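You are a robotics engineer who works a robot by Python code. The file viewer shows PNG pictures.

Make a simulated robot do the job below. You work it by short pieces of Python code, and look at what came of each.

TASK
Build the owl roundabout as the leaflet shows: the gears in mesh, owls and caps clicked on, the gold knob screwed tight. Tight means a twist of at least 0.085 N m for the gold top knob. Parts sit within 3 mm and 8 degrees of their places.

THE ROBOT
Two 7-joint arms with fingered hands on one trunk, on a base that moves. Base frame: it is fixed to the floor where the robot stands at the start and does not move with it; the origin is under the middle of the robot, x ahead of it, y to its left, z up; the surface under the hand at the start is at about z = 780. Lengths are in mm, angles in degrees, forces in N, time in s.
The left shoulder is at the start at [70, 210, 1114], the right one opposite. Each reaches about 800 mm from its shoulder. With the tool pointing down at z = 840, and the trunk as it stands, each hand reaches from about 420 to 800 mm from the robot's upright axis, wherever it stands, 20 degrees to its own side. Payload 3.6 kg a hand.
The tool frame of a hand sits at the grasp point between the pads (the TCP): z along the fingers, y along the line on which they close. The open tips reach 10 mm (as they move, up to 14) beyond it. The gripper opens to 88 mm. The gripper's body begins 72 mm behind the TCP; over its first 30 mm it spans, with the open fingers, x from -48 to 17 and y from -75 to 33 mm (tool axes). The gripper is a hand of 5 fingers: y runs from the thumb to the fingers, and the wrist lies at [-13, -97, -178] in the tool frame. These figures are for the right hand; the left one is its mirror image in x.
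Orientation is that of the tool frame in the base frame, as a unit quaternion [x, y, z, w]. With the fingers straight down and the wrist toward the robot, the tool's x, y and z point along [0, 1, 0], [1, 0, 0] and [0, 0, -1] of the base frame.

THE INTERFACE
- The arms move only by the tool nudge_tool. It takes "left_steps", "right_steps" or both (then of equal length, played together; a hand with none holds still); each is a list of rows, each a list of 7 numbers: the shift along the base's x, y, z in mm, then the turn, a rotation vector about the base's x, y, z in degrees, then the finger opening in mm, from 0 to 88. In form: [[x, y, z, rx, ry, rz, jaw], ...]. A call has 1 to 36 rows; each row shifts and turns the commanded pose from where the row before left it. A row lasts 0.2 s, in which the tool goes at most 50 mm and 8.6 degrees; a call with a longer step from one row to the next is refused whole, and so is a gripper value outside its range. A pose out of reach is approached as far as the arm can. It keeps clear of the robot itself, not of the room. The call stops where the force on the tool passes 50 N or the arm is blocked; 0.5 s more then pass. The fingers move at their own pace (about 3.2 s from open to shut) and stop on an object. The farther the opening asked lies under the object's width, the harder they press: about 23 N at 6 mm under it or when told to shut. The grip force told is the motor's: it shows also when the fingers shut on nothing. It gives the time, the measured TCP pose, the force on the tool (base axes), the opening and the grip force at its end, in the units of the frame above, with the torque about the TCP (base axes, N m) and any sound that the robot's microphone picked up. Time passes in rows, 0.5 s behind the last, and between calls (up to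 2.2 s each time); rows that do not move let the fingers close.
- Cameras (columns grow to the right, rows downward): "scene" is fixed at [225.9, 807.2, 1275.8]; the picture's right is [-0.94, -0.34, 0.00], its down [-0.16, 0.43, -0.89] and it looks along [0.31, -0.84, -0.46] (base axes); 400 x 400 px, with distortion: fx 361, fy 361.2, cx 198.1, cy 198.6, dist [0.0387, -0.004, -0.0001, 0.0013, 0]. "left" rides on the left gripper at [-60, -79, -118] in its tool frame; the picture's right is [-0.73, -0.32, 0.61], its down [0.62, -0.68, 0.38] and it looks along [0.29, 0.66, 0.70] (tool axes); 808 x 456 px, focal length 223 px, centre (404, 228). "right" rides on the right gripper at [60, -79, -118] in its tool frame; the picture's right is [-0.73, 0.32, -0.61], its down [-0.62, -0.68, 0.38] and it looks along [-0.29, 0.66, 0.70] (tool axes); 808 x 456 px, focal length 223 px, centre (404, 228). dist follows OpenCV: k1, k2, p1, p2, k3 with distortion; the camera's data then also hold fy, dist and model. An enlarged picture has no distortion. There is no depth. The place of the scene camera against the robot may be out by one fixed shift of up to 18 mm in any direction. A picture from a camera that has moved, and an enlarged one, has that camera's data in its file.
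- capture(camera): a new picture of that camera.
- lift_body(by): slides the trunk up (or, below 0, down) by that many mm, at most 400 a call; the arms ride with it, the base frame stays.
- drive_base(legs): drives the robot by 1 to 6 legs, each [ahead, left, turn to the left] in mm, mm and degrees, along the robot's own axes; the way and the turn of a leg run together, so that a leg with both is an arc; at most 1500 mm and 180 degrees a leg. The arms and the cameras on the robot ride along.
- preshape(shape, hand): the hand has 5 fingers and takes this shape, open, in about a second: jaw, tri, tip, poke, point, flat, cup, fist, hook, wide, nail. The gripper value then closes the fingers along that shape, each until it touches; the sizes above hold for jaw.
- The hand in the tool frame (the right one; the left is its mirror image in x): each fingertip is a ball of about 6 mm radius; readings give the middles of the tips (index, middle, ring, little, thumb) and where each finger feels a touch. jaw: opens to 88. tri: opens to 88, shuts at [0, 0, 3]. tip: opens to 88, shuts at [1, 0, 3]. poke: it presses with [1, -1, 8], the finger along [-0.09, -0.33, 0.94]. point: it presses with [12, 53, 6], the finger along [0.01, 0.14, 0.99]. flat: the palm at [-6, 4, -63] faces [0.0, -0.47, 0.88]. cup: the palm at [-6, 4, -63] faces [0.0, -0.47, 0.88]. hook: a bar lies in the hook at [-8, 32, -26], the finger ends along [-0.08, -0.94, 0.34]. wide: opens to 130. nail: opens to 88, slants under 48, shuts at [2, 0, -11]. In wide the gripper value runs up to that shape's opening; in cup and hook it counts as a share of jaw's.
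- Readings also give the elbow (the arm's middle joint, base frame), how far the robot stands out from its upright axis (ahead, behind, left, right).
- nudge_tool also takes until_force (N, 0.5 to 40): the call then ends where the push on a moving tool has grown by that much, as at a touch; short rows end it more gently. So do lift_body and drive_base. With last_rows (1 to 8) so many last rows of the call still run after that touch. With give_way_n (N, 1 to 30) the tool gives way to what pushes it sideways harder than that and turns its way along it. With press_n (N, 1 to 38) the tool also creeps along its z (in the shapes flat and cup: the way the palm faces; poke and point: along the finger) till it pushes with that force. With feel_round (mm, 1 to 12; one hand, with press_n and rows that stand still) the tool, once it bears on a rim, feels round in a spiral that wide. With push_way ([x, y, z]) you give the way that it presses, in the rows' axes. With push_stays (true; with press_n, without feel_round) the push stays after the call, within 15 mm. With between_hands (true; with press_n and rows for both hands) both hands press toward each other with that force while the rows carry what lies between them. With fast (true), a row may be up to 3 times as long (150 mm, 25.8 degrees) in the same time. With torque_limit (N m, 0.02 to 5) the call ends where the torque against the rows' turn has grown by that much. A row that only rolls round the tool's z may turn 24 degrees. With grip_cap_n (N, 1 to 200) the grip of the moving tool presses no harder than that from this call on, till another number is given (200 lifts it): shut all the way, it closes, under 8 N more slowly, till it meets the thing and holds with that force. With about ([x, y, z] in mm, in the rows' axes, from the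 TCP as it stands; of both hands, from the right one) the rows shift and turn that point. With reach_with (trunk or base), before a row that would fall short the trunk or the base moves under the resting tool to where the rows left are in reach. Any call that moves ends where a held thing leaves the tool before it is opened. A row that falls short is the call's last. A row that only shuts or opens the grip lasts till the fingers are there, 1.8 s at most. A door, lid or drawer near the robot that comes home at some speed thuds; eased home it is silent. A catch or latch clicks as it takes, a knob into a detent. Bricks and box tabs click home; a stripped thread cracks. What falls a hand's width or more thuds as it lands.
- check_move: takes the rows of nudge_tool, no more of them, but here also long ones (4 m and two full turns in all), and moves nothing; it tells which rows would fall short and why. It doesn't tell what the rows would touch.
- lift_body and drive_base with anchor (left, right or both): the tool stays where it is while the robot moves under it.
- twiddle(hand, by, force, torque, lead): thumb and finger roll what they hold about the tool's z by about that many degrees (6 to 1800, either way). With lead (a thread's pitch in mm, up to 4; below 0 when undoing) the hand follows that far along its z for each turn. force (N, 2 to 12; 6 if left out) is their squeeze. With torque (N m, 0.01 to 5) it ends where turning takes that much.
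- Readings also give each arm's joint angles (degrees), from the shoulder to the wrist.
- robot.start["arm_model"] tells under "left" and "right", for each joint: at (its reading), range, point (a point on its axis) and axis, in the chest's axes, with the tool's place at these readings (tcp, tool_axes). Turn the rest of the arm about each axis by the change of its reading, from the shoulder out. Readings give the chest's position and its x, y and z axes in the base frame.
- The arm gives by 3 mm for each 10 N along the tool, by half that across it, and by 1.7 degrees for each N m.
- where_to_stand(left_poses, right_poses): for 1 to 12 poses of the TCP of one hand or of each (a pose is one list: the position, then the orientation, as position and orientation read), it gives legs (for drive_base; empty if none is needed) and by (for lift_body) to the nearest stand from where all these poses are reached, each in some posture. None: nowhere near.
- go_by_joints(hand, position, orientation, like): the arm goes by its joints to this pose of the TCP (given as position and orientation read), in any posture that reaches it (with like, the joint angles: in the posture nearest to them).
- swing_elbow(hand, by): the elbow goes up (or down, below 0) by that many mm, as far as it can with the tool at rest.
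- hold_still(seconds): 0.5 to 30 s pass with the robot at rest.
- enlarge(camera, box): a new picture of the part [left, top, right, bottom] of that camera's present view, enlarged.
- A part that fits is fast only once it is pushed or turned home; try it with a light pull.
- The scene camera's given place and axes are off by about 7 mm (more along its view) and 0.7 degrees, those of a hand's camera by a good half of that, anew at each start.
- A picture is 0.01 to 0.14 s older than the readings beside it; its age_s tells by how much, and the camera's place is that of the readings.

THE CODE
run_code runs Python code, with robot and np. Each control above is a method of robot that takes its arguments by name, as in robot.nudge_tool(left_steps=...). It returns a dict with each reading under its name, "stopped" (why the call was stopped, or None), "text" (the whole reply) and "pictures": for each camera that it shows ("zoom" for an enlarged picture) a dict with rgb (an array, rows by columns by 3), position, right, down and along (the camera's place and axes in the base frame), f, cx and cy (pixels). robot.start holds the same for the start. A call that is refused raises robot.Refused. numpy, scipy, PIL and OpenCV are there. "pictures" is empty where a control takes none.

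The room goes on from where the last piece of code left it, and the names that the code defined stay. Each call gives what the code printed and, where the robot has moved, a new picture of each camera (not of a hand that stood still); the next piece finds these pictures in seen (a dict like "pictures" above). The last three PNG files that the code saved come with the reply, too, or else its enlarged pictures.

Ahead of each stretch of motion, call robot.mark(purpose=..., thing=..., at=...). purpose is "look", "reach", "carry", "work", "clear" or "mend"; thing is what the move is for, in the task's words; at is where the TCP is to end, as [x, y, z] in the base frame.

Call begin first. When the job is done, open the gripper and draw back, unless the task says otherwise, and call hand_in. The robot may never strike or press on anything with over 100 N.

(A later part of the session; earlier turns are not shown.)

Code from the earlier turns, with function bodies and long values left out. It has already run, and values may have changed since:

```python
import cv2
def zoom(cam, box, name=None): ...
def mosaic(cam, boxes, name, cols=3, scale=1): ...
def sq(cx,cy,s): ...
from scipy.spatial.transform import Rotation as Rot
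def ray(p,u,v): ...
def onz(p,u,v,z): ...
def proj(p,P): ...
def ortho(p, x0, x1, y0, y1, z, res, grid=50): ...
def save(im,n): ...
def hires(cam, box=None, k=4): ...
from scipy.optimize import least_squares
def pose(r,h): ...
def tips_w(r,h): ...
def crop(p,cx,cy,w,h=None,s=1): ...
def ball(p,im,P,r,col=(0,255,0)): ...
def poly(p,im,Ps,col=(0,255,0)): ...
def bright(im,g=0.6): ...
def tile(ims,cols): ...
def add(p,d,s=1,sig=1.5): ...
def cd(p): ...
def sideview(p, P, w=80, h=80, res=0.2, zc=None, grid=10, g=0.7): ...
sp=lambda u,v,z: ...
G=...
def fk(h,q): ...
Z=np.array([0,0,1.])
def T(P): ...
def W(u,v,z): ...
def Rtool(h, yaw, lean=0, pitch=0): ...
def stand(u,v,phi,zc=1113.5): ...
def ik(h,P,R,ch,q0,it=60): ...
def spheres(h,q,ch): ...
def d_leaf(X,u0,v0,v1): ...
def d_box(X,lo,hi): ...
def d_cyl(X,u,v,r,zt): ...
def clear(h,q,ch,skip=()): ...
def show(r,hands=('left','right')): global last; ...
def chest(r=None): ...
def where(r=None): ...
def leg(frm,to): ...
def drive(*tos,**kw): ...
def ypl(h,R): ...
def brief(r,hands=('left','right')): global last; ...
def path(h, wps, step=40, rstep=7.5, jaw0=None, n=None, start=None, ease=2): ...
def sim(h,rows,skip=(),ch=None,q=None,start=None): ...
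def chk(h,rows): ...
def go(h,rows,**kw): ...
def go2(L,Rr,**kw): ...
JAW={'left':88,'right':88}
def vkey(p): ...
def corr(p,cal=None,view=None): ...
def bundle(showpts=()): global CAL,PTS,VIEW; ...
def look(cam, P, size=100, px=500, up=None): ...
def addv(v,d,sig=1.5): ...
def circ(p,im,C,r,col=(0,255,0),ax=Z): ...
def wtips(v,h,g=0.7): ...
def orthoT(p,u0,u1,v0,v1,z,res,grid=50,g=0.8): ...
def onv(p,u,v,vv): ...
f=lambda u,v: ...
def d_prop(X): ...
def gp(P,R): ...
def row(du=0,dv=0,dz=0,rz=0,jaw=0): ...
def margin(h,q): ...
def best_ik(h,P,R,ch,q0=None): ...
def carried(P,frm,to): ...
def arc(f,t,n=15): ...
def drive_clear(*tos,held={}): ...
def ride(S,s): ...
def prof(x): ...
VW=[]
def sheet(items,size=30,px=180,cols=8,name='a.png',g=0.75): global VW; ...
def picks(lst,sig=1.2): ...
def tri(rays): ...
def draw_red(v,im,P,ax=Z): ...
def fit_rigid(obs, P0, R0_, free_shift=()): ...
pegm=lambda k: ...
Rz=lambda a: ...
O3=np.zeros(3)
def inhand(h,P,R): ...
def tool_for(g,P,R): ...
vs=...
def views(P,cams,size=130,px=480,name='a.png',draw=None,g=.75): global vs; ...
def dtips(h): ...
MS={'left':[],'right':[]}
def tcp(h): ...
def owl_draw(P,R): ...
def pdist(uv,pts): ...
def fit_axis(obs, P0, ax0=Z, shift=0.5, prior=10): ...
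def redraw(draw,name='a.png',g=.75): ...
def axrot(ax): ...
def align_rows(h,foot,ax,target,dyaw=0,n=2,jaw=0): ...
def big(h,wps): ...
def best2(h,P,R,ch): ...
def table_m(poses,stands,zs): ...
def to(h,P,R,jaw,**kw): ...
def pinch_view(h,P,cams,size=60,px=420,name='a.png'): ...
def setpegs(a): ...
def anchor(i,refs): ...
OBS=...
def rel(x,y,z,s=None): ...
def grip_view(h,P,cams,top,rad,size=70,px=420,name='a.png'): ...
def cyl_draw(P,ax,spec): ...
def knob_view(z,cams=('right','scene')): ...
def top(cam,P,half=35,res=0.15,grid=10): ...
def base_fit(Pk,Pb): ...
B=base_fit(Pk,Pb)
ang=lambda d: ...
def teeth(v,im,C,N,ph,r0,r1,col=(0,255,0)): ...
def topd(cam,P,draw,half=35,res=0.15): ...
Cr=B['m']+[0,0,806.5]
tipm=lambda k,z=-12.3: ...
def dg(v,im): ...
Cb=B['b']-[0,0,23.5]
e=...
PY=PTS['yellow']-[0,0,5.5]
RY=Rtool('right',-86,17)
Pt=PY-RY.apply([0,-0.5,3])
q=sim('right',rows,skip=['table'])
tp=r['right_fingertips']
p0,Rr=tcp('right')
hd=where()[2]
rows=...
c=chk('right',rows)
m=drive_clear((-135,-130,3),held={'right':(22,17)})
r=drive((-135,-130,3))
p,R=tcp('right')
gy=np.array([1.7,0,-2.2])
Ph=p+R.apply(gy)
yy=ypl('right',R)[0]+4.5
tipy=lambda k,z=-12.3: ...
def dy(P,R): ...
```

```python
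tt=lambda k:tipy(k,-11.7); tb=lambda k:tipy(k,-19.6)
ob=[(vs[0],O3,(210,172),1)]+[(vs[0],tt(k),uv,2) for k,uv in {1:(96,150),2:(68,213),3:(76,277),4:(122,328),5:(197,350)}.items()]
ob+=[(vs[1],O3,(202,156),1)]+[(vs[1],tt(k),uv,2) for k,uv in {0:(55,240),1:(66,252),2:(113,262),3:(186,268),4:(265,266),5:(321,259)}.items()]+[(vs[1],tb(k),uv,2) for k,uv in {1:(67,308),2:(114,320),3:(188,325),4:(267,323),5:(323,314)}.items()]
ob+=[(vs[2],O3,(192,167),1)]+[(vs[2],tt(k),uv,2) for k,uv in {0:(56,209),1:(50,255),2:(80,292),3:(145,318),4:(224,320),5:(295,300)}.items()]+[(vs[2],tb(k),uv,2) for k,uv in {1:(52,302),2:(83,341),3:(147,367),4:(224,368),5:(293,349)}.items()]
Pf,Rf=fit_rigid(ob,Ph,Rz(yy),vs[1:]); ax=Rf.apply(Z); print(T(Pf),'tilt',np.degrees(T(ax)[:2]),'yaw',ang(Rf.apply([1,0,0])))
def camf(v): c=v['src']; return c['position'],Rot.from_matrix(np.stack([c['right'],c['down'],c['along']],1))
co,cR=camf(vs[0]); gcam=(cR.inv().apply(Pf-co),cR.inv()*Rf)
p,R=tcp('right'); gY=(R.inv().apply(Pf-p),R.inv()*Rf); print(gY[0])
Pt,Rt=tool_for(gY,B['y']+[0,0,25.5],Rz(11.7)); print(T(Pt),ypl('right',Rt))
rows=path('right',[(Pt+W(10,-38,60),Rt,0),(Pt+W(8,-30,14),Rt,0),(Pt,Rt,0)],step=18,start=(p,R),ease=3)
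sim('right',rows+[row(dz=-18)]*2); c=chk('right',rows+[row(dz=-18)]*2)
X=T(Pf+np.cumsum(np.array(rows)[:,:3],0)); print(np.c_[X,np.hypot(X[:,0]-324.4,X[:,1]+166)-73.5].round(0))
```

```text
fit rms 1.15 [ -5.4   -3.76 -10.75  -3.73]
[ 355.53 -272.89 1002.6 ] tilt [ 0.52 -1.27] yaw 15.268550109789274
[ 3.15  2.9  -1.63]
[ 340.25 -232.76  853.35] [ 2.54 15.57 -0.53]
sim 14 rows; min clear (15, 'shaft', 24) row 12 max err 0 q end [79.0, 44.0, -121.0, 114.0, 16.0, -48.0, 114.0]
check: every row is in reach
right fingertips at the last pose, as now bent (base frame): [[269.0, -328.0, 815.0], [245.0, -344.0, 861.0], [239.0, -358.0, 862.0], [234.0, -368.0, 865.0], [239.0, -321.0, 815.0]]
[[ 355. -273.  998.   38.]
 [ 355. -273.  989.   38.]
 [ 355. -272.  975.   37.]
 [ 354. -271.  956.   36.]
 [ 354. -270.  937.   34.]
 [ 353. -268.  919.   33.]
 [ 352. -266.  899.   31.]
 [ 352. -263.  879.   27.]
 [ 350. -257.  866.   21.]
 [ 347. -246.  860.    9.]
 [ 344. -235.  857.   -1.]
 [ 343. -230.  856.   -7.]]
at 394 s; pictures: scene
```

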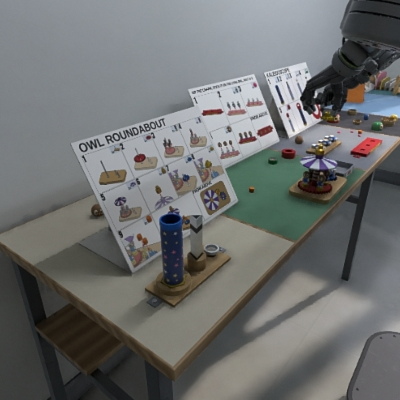

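```python
G['py']=B['y']; G['pb']=B['b']; G['wy']=B['y']-[0,0,30.3]
sheet([('right','ball3'),('right','py'),('right','wy'),('right','pb'),('scene','ball3'),('scene','pb')],px=210,name='b.png'); VW0=VW
r=go('right',rows)
v0=look('right',B['y'],50,100); co,cR=camf(v0); Pf,Rf=co+cR.apply(gcam[0]),cR*gcam[1]; print('gear',T(Pf),ang(Rf.apply([1,0,0])))
def dall(v,im):
    dy(Pf,Rf)(v,im); circ(v,im,G['wy'],9,(0,255,255)); circ(v,im,G['wy'],3.5,(0,255,255)); circ(v,im,G['pb'],2.3,(0,255,255)); teeth(v,im,Cr+[0,0,1],32,46,50,53); teeth(v,im,Cb+[0,0,1],14,162.6,23,26)
views(B['y']-[0,0,2],('right','scene'),size=100,px=700,draw=dall)
sheet([('right','ball3'),('right','wy'),('right','pb')],px=210,name='c.png')
```

```text
t 397.8 stand [-137.9, -141.1, 2.6] chest z 1202.8 
  right uvz [ 341.5 -231.   851.8] yaw/lean/pitch [ 2.6 15.5 -0.7] F [-0.6  0.8 -0.2] M [-0.03 -0.01 -0.05] gap 19.7 grip 4.8
    q [84, 46, -120, 119, 21, -50, 111] tips [[0.9, 16.6, 3.6], [-7.1, -2.5, -47.7], [-0.7, -14.6, 2.4]] (19, 'shaft', 24)
   > right_touch: [[1.9, 13.0, 4.5], -, -, -, [-2.4, -15.8, 9.2]]
   > right joints allow a turn about the tool's z of: [130.0, -360.0]
gear [ 344.54 -229.31  853.85] 11.726308613973753
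at 398 s; pictures: scene, right, b.png, a.png, c.png
```

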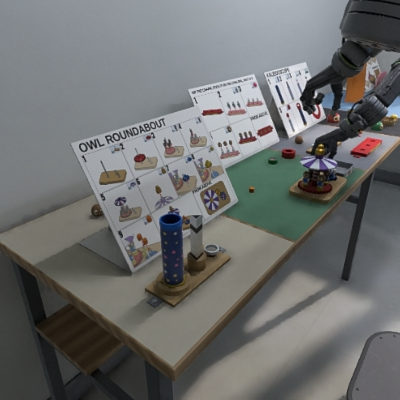

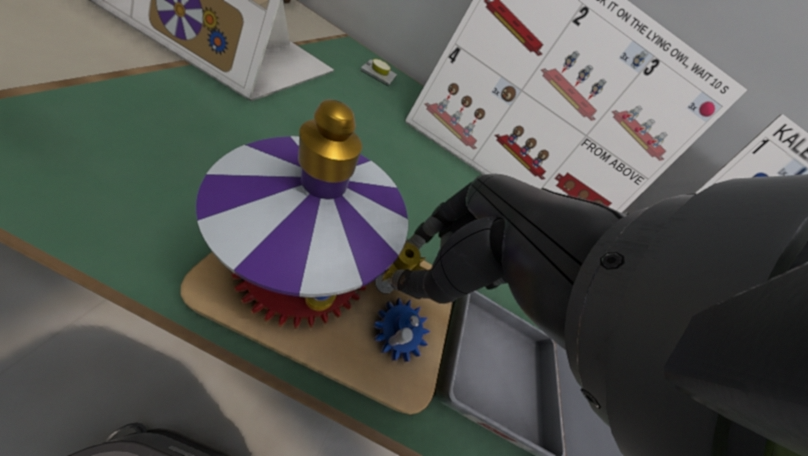

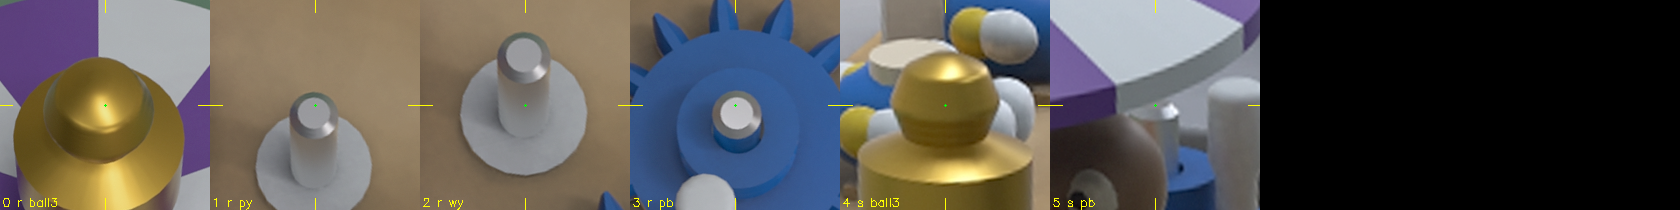

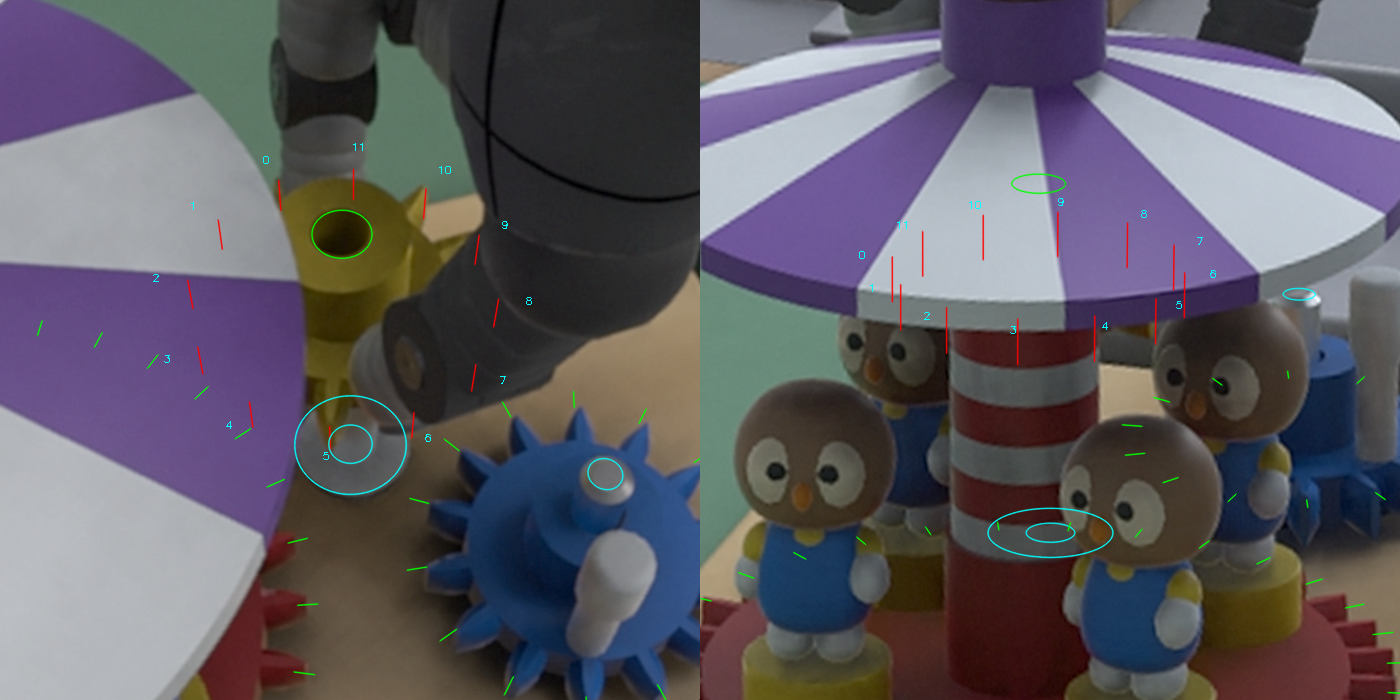

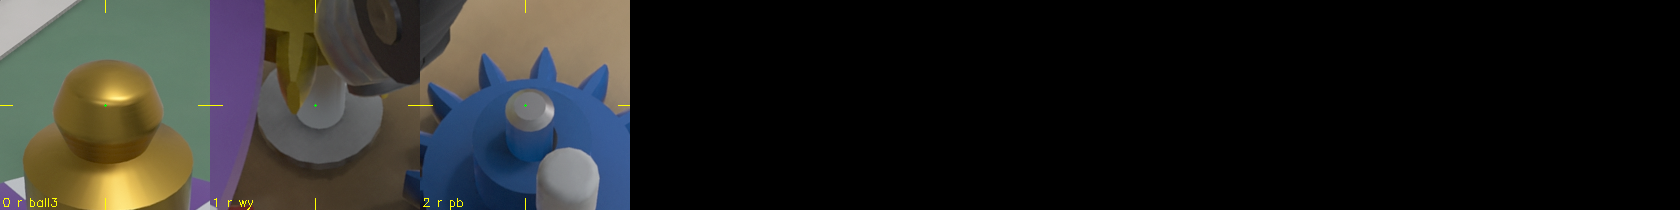

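```python
def shift_fit(obs):
    s=least_squares(lambda t:np.concatenate([(proj(v,P+t)-uv)/sg for v,P,uv,sg in obs]+[t/1.5]),np.zeros(3)); print('shift',T(s.x),s.fun.round(1)); return s.x
t=shift_fit([(VW[0],G['ball3'],(108.5,109),2),(VW[1],G['wy'],(110,108.5),1),(VW[2],G['pb'],(109.5,105.5),1)])
ax=Rf.apply(Z); print('foot',T(Pf-19.6*ax),'pin',T(B['y']+t),np.degrees(T(ax)[:2]))
rows=align_rows('right',Pf-19.6*ax,ax,B['y']+t+[0,0,2],0,2)+[row(dz=-2)]*3+[row(dz=-4)]*4+[row(dz=-1.5)]*9
r=go('right',rows,until_force=2.5)
v0=look('right',B['y'],50,100); co,cR=camf(v0); Pf,Rf=co+cR.apply(gcam[0]),cR*gcam[1]; print('gear',T(Pf),'foot z',Pf[2]-19.6)
views(B['y']-[0,0,15],('right',),size=90,px=600,draw=dall)
```

```text
shift [-0.36 -0.61 -0.43] [-0.4  0.4 -0.2 -0.8  0.4  0.4 -0.4 -0.3 -0.3]
foot [ 344.65 -229.32  834.25] pin [ 342.65 -230.65  829.86] [-0.32  0.01]
t 399.7 stand [-137.9, -141.1, 2.6] chest z 1202.8 STOPPED: stopped in row 7 (right hand): the force on the tool changed by as much as was asked; the commanded pose now lies on the row's line, as far along as the tool got
  right uvz [ 339.7 -232.4  846.3] yaw/lean/pitch [ 2.6 15.6 -0. ] F [1.9 0.3 0.3] M [-0.03  0.01  0.02] gap 19.2 grip 5.4
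    q [83, 46, -120, 118, 21, -50, 111] tips [[0.5, 14.6, 2.8], [-7.1, -2.5, -47.7], [0.5, -10.7, 1.3]] (18, 'shaft', 24)
   > right_touch: [[0.4, 9.9, 2.7], -, -, -, [-1.1, -6.7, 5.8]]
   > right joints allow a turn about the tool's z of: [100.0, -360.0]
   > stopped in row 7 (right hand): the force on the tool changed by as much as was asked; the commanded pose now lies on the row's line, as far along as the tool got
gear [ 343.32 -230.67  848.68] foot z 829.0778253118523
at 400 s; pictures: scene, right, a.png
```

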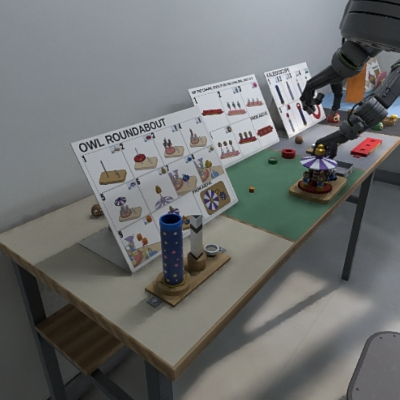

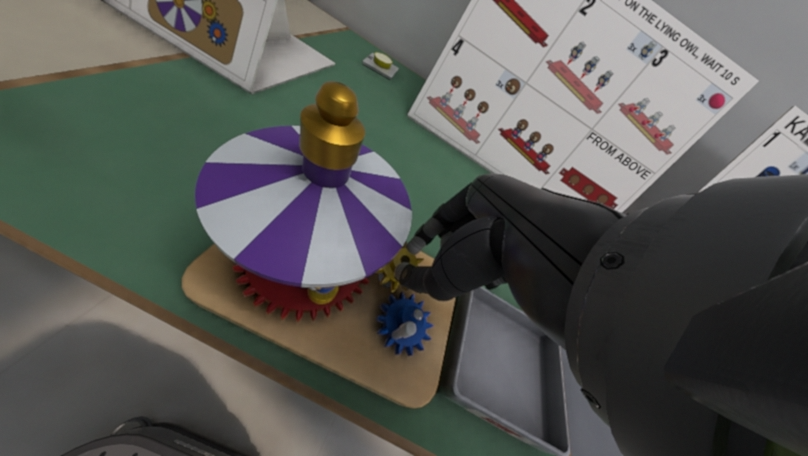

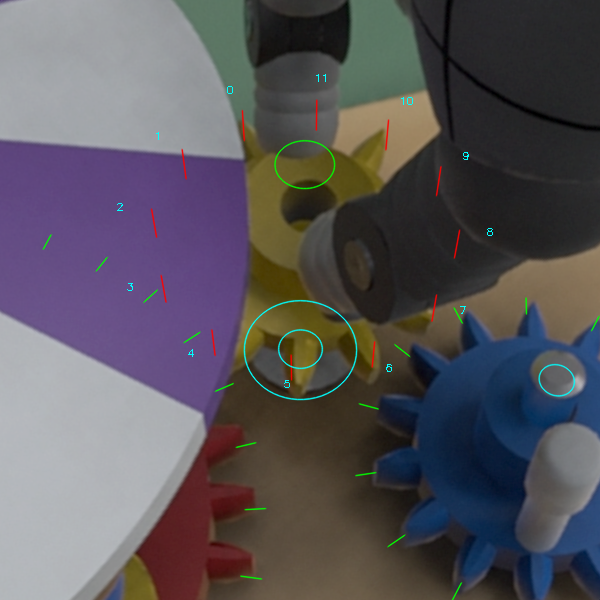

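```python
views(B['y']+[0,0,6],('right','scene','left'),size=64,px=512,g=0.55)
sheet([('right','ball3'),('right','pb'),('scene','ball3'),('scene','pb')],px=210,name='c.png')
```

```text
at 400 s; pictures: a.png, c.png
```

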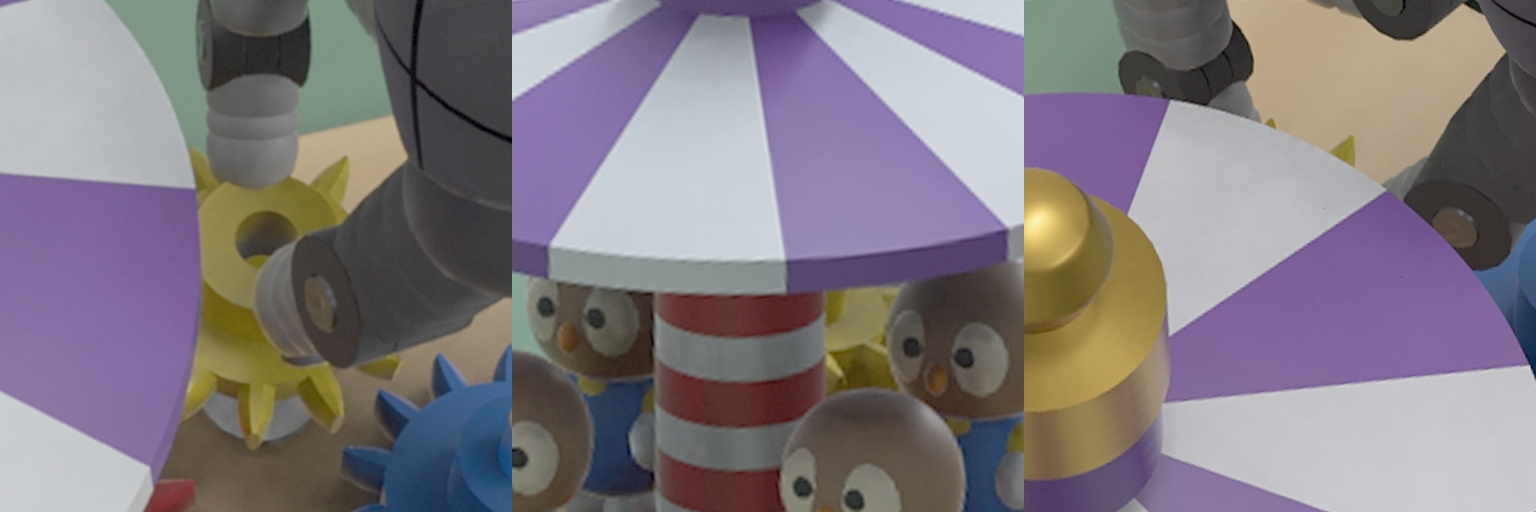

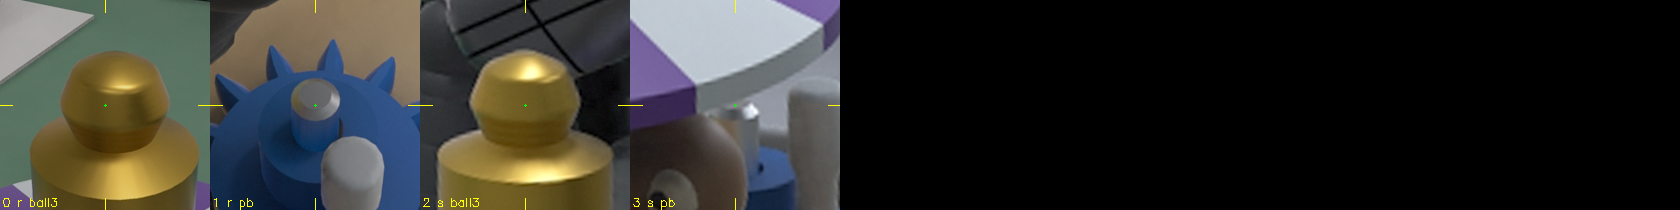

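```python
t=shift_fit([(VW[0],G['ball3'],(114.5,103),2),(VW[1],G['pb'],(105.5,95),1)])
ob=[(vs[0],O3,(265,238),1.5)]+[(vs[0],tt(k),uv,2) for k,uv in {0:(192,145),10:(346,156),7:(399,358),6:(338,417),5:(254,434)}.items()]+[(vs[0],tb(k),uv,3) for k,uv in {5:(254,449),6:(335,432),7:(395,376)}.items()]
Pf2,Rf2=fit_rigid(ob,Pf,Rf); ax=Rf2.apply(Z); print(T(Pf2-t),'tilt',np.degrees(np.arcsin(T(ax)[:2])),'yaw',ang(Rf2.apply([1,0,0])),'foot',T(Pf2-19.6*ax-t),'pin',T(B['y']))
p,R=tcp('right')
for i in (0,4): print('tip in gear',Rf2.inv().apply(p+R.apply(last['right_fingertips'][i])-Pf2),'touch',Rf2.inv().apply(p+R.apply(last['right_touch'][i])-Pf2))
def dd(v,im):
    P=Pf2-(0 if v['cam']=='right' else t); dy(P,Rf2)(v,im); circ(v,im,P,9,ax=ax); circ(v,im,P-11.7*ax,9,ax=ax); circ(v,im,P-11.7*ax,14.3,ax=ax)
redraw(dd,g=0.55)
```

```text
shift [ 1.17 -0.99  0.11] [ 0.2 -0.3  0.   0.3  0.5 -0.9  0.1]
fit rms 0.64 []
[ 340.94 -229.9   840.88] tilt [-11.23   1.36] yaw 14.01452435203076 foot [ 344.75 -230.37  821.66] pin [ 343.01 -230.03  830.29]
tip in gear [12.16 -2.91  0.57] touch [ 7.62 -2.16  1.54]
tip in gear [-12.03   1.3    6.86] touch [-9.12  0.56  1.41]
at 400 s; pictures: a.png
```

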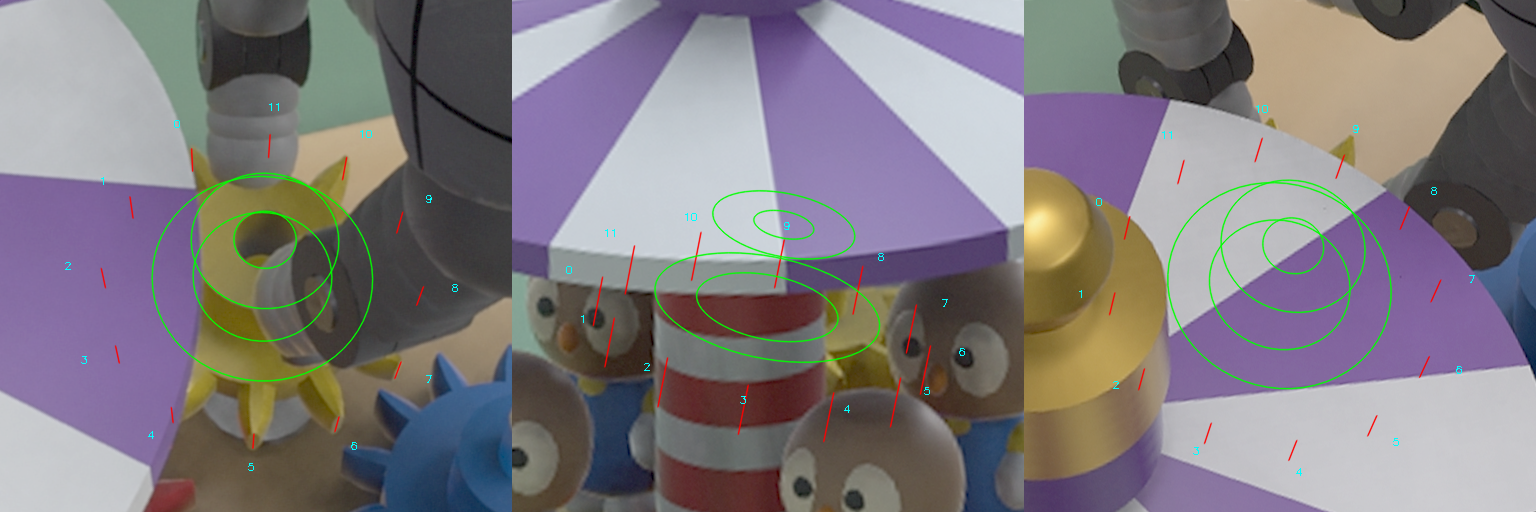

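```python
r=go('right',[row(1.2,0,0,jaw=0),row(0.8,0,0,jaw=24),row(jaw=24),row(jaw=24)])
Pf=B['y']-[0,0,10.8]; Rf=Rz(11.7)
views(B['y']-[0,0,12],('right','scene'),size=80,px=560,g=0.55,draw=dall)
```

```text
t 401.0 stand [-138.0, -141.1, 2.6] chest z 1202.8 
  right uvz [ 341.9 -233.1  845.2] yaw/lean/pitch [ 2.6 15.6 -0. ] F [ 0.1 -0.8  0. ] M [-0.03 -0.01  0.02] gap 24.8 grip 0.1
    q [83, 46, -120, 118, 21, -49, 111] tips [[-0.8, 18.3, 3.1], [-6.7, -2.7, -40.2], [0.7, -18.6, 1.9]] (17, 'shaft', 24)
   > left_mean force: [0.03, -0.01, -0.43]
   > right_mean force: [0.11, 0.16, -0.28]
   > right joints allow a turn about the tool's z of: [130.0, -360.0]
at 401 s; pictures: scene, right, a.png
```

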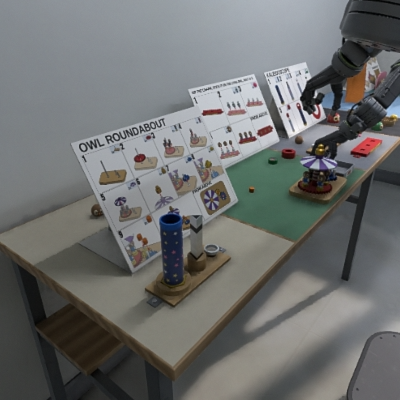

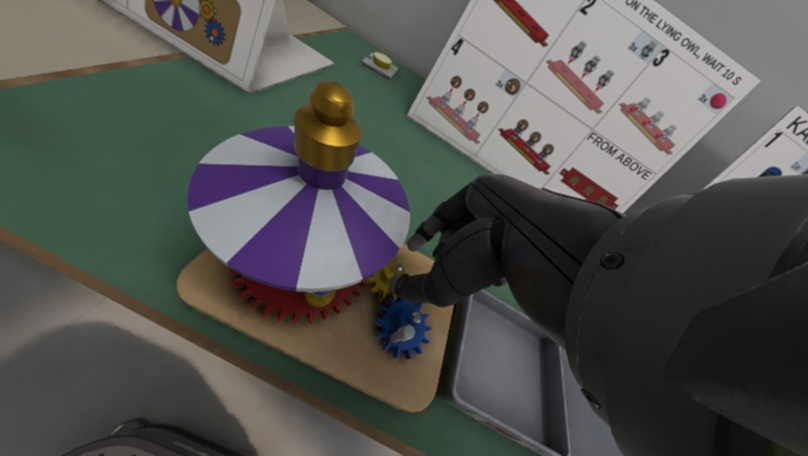

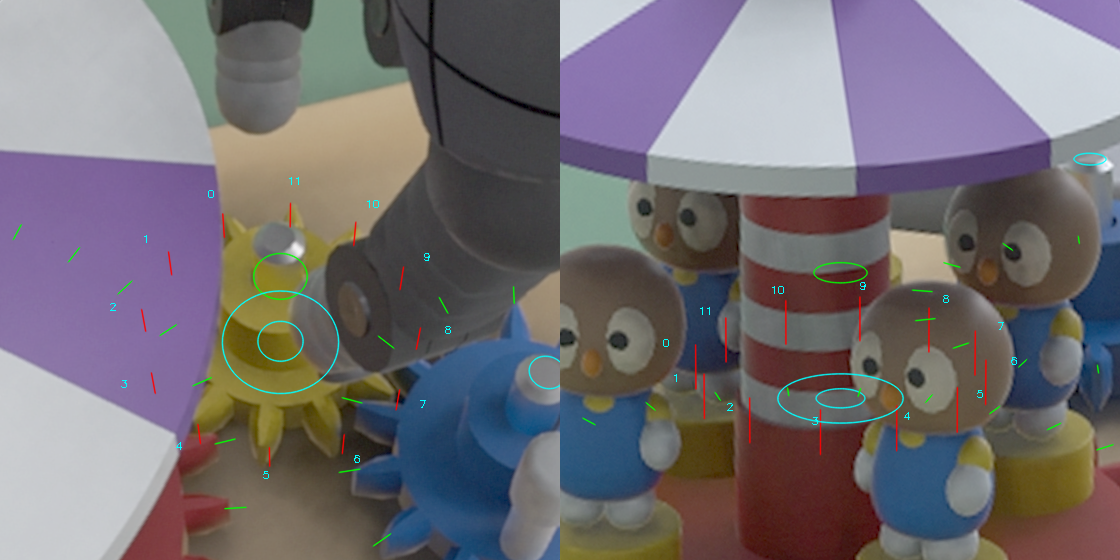

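```python
p0,Rr=tcp('right')
robot.mark(purpose='clear',thing='yellow gear',at=W(400,-285,880).tolist())
rows=path('right',[(p0+W(10,-28,6),Rtool('right',5,17),26),(W(400,-285,880),Rtool('right',22,17),26)],step=20,start=(p0,Rr)); sim('right',rows)
r=go('right',rows)
views(B['y']-[0,0,20],('right',),size=90,px=600,g=0.55,name='b.png')
PC1=PTS['cap1'].copy(); PC1[2]=788.4; RC=Rtool('right',28,17); Pt=PC1-RC.apply([0,-0.5,3]); print(T(PTS['cap1']))
robot.mark(purpose='reach',thing='orange cap',at=Pt.tolist())
rows=path('right',[(W(465,-200,900),RC,26),(Pt+[0,0,65],RC,26),(Pt+[0,0,2],RC,26)],step=22,start=tcp('right'),ease=3)
sim('right',rows,skip=['table']); c=chk('right',rows)
```

```text
sim 6 rows; min clear (25, 'shaft', 24) row 0 max err 0 q end [106.0, 43.0, -143.0, 102.0, 50.0, -9.0, 79.0]
t 402.9 stand [-138.0, -141.1, 2.6] chest z 1205.1 
  right uvz [ 400.5 -285.2  881.5] yaw/lean/pitch [22.  17.  -0.5] F [-0.6 -0.2 -0.7] M [-0.   -0.03  0.02] gap 26.7 grip 0.1
    q [101, 47, -136, 102, 56, -14, 69] tips [[-0.3, 19.7, 3.3], [-6.7, -2.7, -40.2], [-0.9, -19.5, 2.1]] (93, 'shaft', 24)
   > right joints allow a turn about the tool's z of: [140.0, 0.0]
[478.72 -56.85 793.59]
sim 20 rows; min clear (30, 'shaft', 16) row 19 max err 0 q end [76.0, 2.0, -123.0, 47.0, 108.0, -16.0, 21.0]
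check: every row is in reach
right fingertips at the last pose, as now bent (base frame): [[456.0, -199.0, 789.0], [438.0, -222.0, 828.0], [437.0, -237.0, 831.0], [438.0, -249.0, 832.0], [417.0, -206.0, 790.0]]
at 403 s; pictures: scene, right, b.png
```

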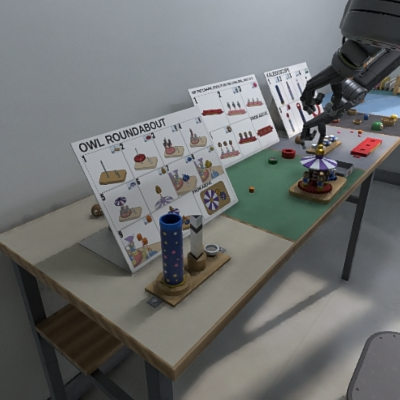

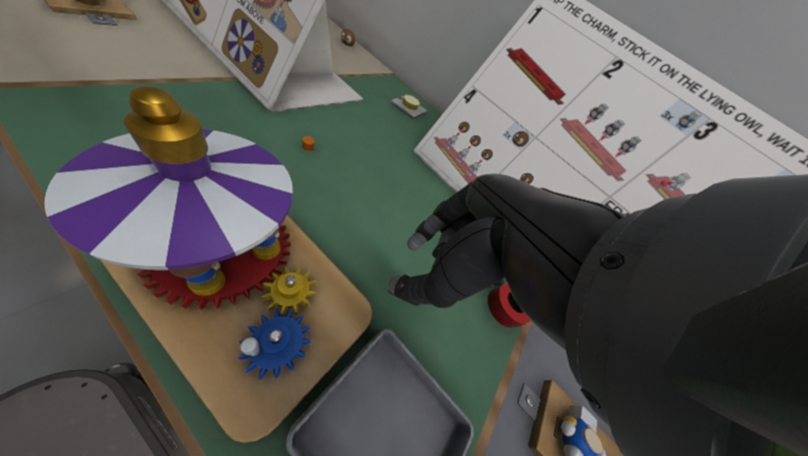

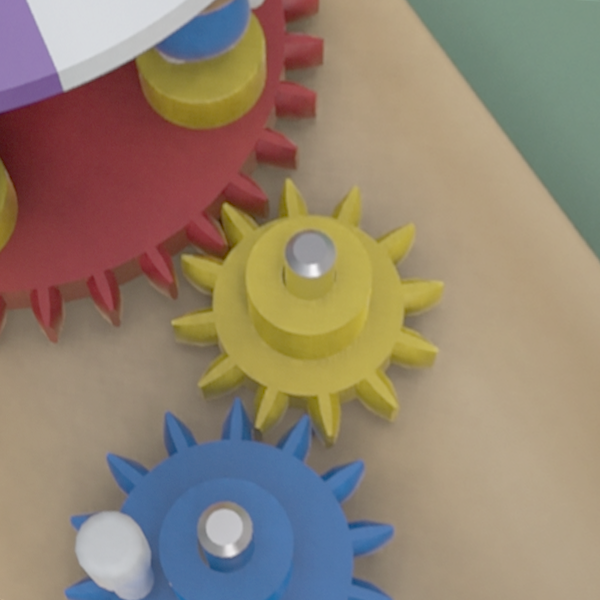

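```python
sheet([('right','ball3'),('right','py'),('right','pb')],px=210,name='b.png'); VWa=VW
r=go('right',rows)
grip_view('right',PC1,('right','scene','left'),PTS['cap1'],8)
```

```text
t 408.1 stand [-137.9, -141.1, 2.6] chest z 1201.3 
  right uvz [479.  -58.7 793.4] yaw/lean/pitch [27.8 17.1  0. ] F [0.1 0.1 0.4] M [0.03 0.02 0.  ] gap 26.7 grip 0.1
    q [74, 5, -115, 49, 94, -19, 28] tips [[-0.3, 19.7, 3.3], [-6.7, -2.7, -40.2], [-0.9, -19.5, 2.1]] (29, 'shaft', 16)
   > right joints allow a turn about the tool's z of: [0.0, 0.0]
target in tool [0.66 0.53 5.22]
at 408 s; pictures: scene, right, b.png, a.png
```

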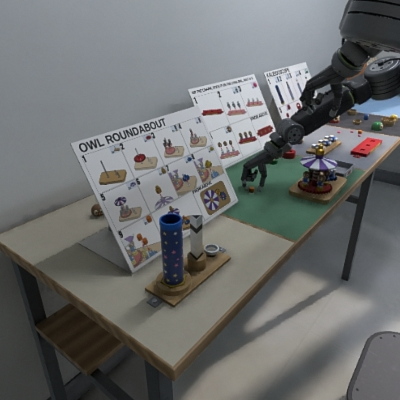

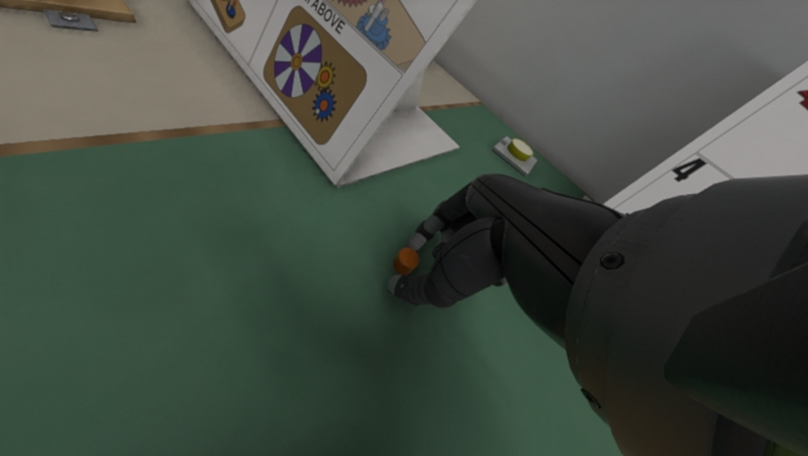

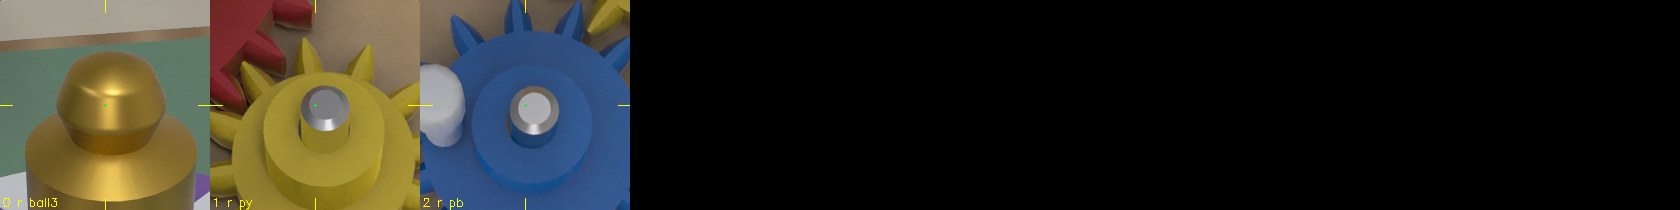

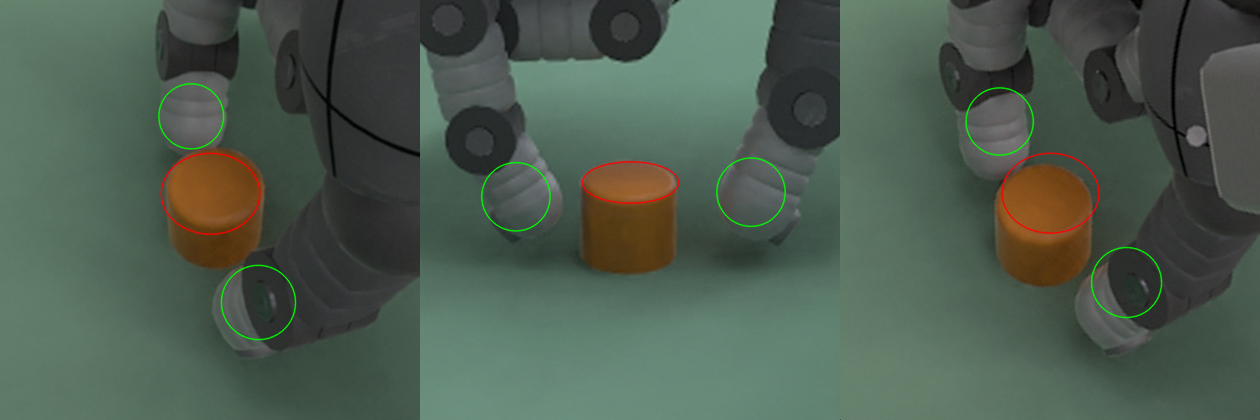

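```python
r=go('right',[row(1.4,1.0,-1.2,jaw=26),row(jaw=26),row(),row()],grip_cap_n=4)
tp=r['right_fingertips']; assert 20<tp[0][1]-tp[4][1]<28
views(PC1,('right','scene','left'),size=45,px=360,draw=cyl_draw(PTS['cap1'],Z,[(0,7),(-13.6,8)]),g=0.6)
```

```text
t 410.4 stand [-137.9, -141.1, 2.6] chest z 1201.3 
  right uvz [480.5 -56.5 790.6] yaw/lean/pitch [27.9 17.   0.3] F [-0.1  0.6 -0.9] M [-0.03  0.    0.  ] gap 11.0 grip 3.8
    q [73, 4, -114, 48, 96, -20, 25] tips [[-0.9, 10.9, 2.5], [-7.0, -3.0, -46.5], [-0.4, -12.2, 1.9]] (28, 'shaft', 16)
   > left_mean force: [-0.06, -0.07, 0.27]
   > right_mean force: [0.19, -0.03, -0.02]
   > right_touch: [[0.8, 8.2, 3.6], -, -, -, [-0.5, -7.8, 2.1]]
   > right joints allow a turn about the tool's z of: [0.0, 0.0]
at 410 s; pictures: scene, right, a.png
```

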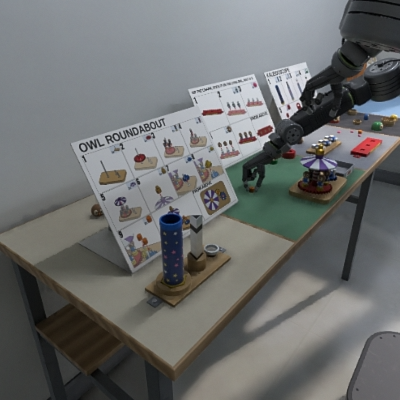

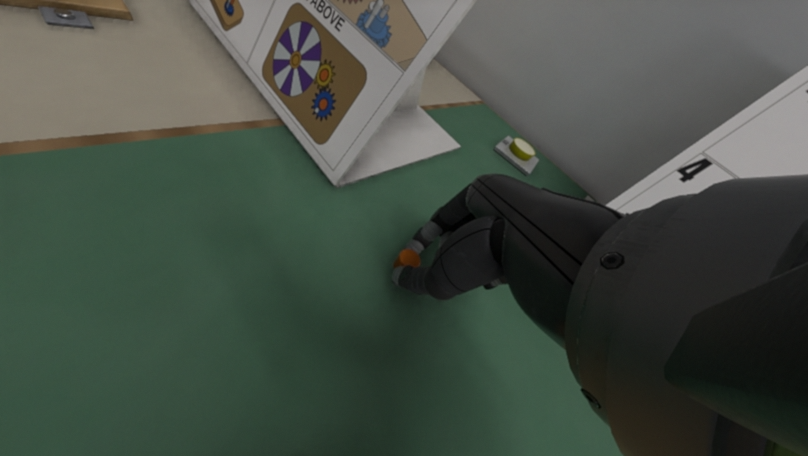

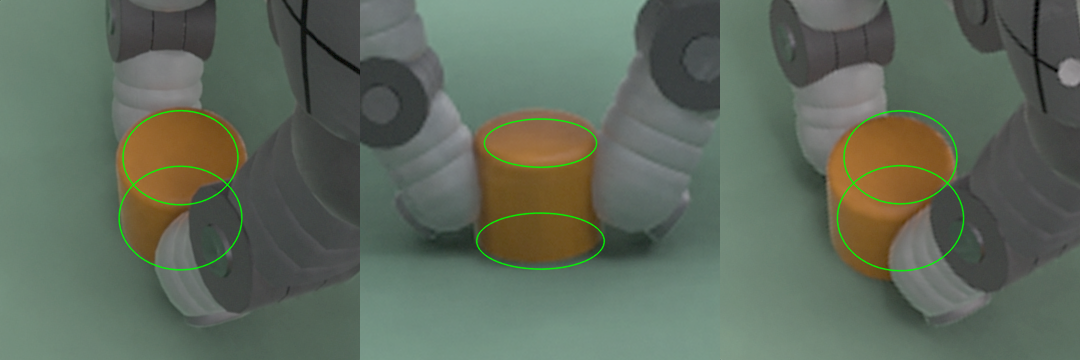

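```python
def cap_in_cam(v,uv,Pguess):
    # cap top on the picture's ray; depth from the table and from the fingertips, averaged
    o,d=ray(v,*uv); s1=(Pguess-o)@d
    off=np.mean([m[0] for m in MS['right']],0); Rm=Rot.concatenate([m[1] for m in MS['right']]).mean(); raw=v['src']['raw']
    Rt=Rot.from_matrix(np.stack([raw['right'],raw['down'],raw['along']],1))*Rm.inv(); pt=raw['position']-Rt.apply(off)
    tp=last['right_fingertips']; tc=last['right_touch']; ym=((tp[0][1]+tp[4][1])/2+0.5+(tc[0][1]+tc[4][1])/2)/2; ey=Rt.apply([0,1,0])
    s2=(ym-(o-pt)@ey)/(d@ey); P=o+d*(s1+s2)/2; print('depths',s1,s2,'in tool',Rt.inv().apply(P-pt),T(P))
    co,cR=camf(v); return cR.inv().apply(P-co),cR.inv()*Rz(0)
gcam=cap_in_cam(vs[0],(181.5,156),PTS['cap1']+W(0.3,-0.3,0.5))
p0,Rr=tcp('right'); co,cR=camf(vs[0]); gC=(Rr.inv().apply(co+cR.apply(gcam[0])-p0),Rr.inv()*Rz(0))
Pt,Rt=tool_for(gC,B['y']+[0,0,13.6+5],Rz(-18))
robot.mark(purpose='carry',thing='orange cap',at=(Pt-[0,0,15]).tolist())
rows=path('right',[(p0+W(0,-3,55),Rr,0),(W(462,-200,890),Rr,0),(W(395,-272,875),Rt,0),(Pt+W(8,-24,10),Rt,0),(Pt,Rt,0)],step=24,start=(p0,Rr),ease=3)
sim('right',rows+[row(dz=-15)],skip=['table']); c=chk('right',rows+[row(dz=-15)]); assert 'every row' in c['text']
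r=go('right',rows)
def cap_view(pin):
    global Pf,Rf
    v0=look('right',pin,50,100); co,cR=camf(v0); Pf,Rf=co+cR.apply(gcam[0]),cR*gcam[1]; ax=Rf.apply(Z); print('cap foot',T(Pf-13.6*ax),'tilt',np.degrees(T(ax)[:2]))
    views(pin+[0,0,3],('right','scene'),size=50,px=400,g=0.55,draw=lambda v,im:(cyl_draw(Pf,ax,[(0,7),(-13.6,8)])(v,im),circ(v,im,pin-[0,0,10.8],9,(0,255,255)),circ(v,im,pin-[0,0,10.8],3.5,(0,255,255))))
cap_view(B['y'])
sheet([('right','ball3'),('right','pb')],px=210,name='c.png')
```

```text
depths 158.8331035097708 160.54127904296536 in tool [ 1.57 -0.45 -2.81] [479.1  -56.96 793.12]
sim 22 rows; min clear (15, 'shaft', 22) row 21 max err 0 q end [76.0, 49.0, -113.0, 113.0, 24.0, -41.0, 97.0]
check: every row is in reach
right fingertips at the last pose, as now bent (base frame): [[267.0, -326.0, 828.0], [250.0, -345.0, 873.0], [245.0, -360.0, 875.0], [243.0, -370.0, 877.0], [244.0, -323.0, 829.0]]
t 415.7 stand [-138.0, -141.1, 2.6] chest z 1200.9 
  right uvz [ 344.2 -230.3  846.3] yaw/lean/pitch [10.1 16.9  0.1] F [-0.7 -0.4  0.4] M [-0.   -0.03  0.03] gap 11.0 grip 4.2
    q [76, 50, -110, 115, 27, -43, 94] tips [[-0.9, 10.9, 2.5], [-7.0, -3.0, -46.5], [-0.4, -12.2, 1.9]] (17, 'shaft', 22)
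   > right_touch: [[1.0, 8.4, 2.8], -, -, -, [1.0, -7.7, 2.1]]
   > right joints allow a turn about the tool's z of: [150.0, -360.0]
cap foot [ 344.07 -229.13  836.05] tilt [-0.21  0.19]
at 416 s; pictures: scene, right, a.png, c.png
```

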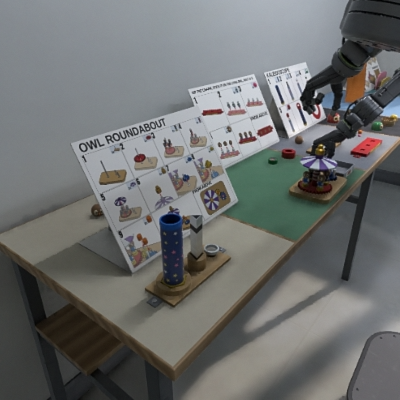

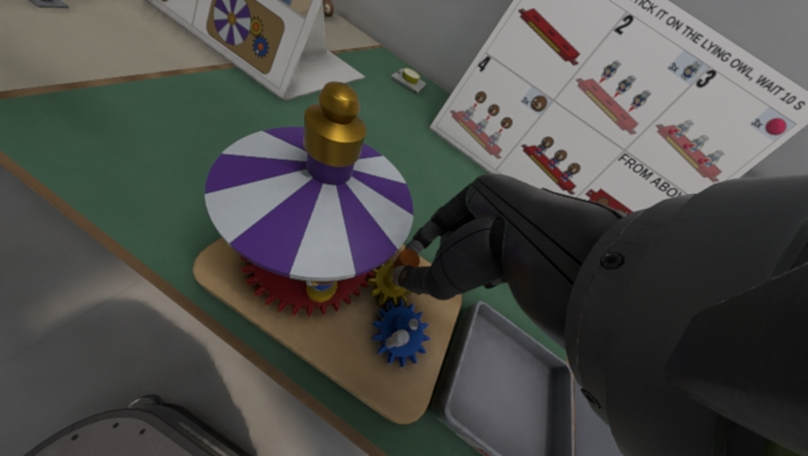

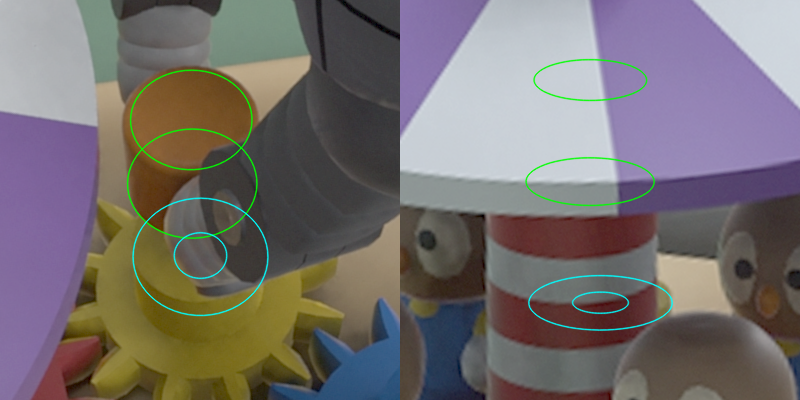

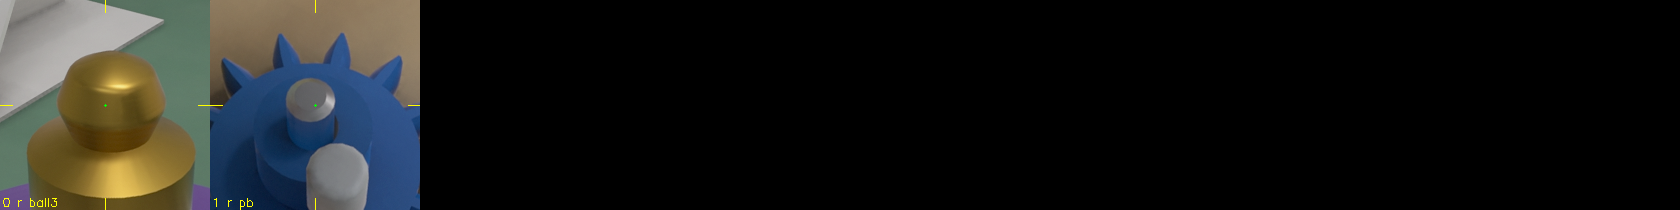

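```python
t=shift_fit([(VW[0],G['ball3'],(111,101),2),(VW[1],G['pb'],(100.5,96),1)])
print(t, T(B['y']+t), T(Pf-13.6*ax))
print(JAW)
```

```text
shift [ 1.45 -0.15  0.16] [ 0.4 -0.3  0.   0.3  0.9 -0.4  0.1]
[ 1.33 -0.59  0.16] [ 344.46 -230.18  830.45] [ 346.67 -229.41  836.31]
{'left': 38, 'right': 0.0}
at 416 s; pictures: none, as the robot has not moved
```

```python
ax=Rf.apply(Z); print(T(Pf-13.6*ax), T(ax))
cap_view(B['y']+t)
ax=Rf.apply(Z)
```

```text
[ 344.07 -229.13  836.05] [-0.  0.  1.]
cap foot [ 344.07 -229.13  836.05] tilt [-0.21  0.19]
at 416 s; pictures: a.png
```

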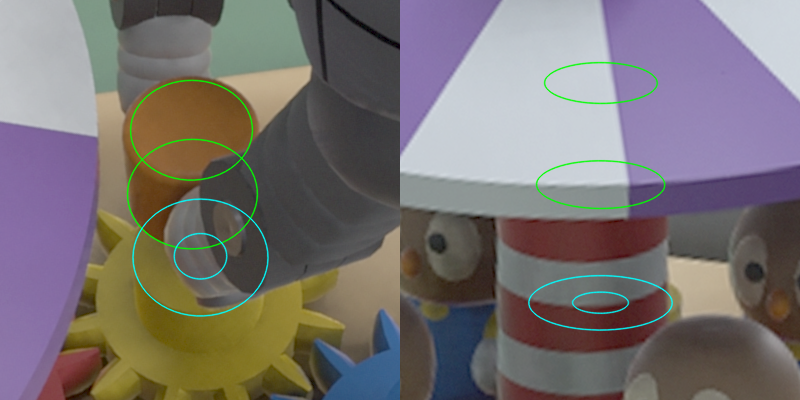

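```python
tgt=B['y']+t+W(0.1,0.15,0)
robot.mark(purpose='work',thing='orange cap',at=(tgt+[0,0,0]).tolist())
rows=align_rows('right',Pf-13.6*ax,ax,tgt+[0,0,2],0,2)+[row(dz=-1.5)]*10
r=go('right',rows,until_force=3.5)
print(r['text'][:600])
cap_view(tgt)
```

```text
t 418.7 stand [-137.9, -141.1, 2.6] chest z 1200.9 STOPPED: stopped in row 12 (right hand): the force on the tool changed by as much as was asked; the commanded pose now lies on the row's line, as far along as the tool got
  right uvz [ 343.4 -232.   832.9] yaw/lean/pitch [10.  17.3  0.5] F [0.3 1.4 1.5] M [-0.   -0.02  0.08] gap 11.0 grip 3.9
    q [74, 49, -110, 113, 25, -41, 95] tips [[-0.9, 10.9, 2.5], [-7.0, -3.0, -46.5], [1.2, -12.9, 1.9]] (15, 'shaft', 22)
   > right_touch: [[0.9, 7.4, 3.0], -, -, -, [1.2, -7.3, 2.5]]
   > right joints allow a turn about the tool's z of: [150.0, -350.0]
   > stopped in row 12 (right hand): the force on the tool changed by as much as was asked; the commanded pose now lies on the row's line, as far along as the tool got
clock: 418.7
left_position: [262.9, -97.6, 1069.3]
left_orientation: [0.818, 0.566, -0.086, 0.059]
left_force: [0.3, -0.3, 0.6]
left_wrist_torque: [0.02, -0.02, -0.03]
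left_finger_gap: 37.9
left_grip_force: 0.1
left_shape: tri
left_fingertips: [[-6.4, 24.4, 3.2], [7.1, 25.3, 3.3], [21.3, -6.0, -46.1], [29.9, -7.4, -52.5], [-0.4, -26.6, 2.1]]
left_joint angles: [117.9, 55.6, -110.5, 139.0, 65.6, -63.6, 90.4]
left_elbow: [180.8, 275.7, 1282.9]
right_position: [254.8, -326.9, 832.9]
right_orientation: [0.746, 0.648, 0.111, -0.102]
right_force: [0.7, 1.2, 1.5]
right_wrist_torque: [-0.01, -0.02, 0.
cap foot [ 342.87 -231.12  820.99] tilt [ 0.15 -0.21]
at 419 s; pictures: scene, right, a.png
```

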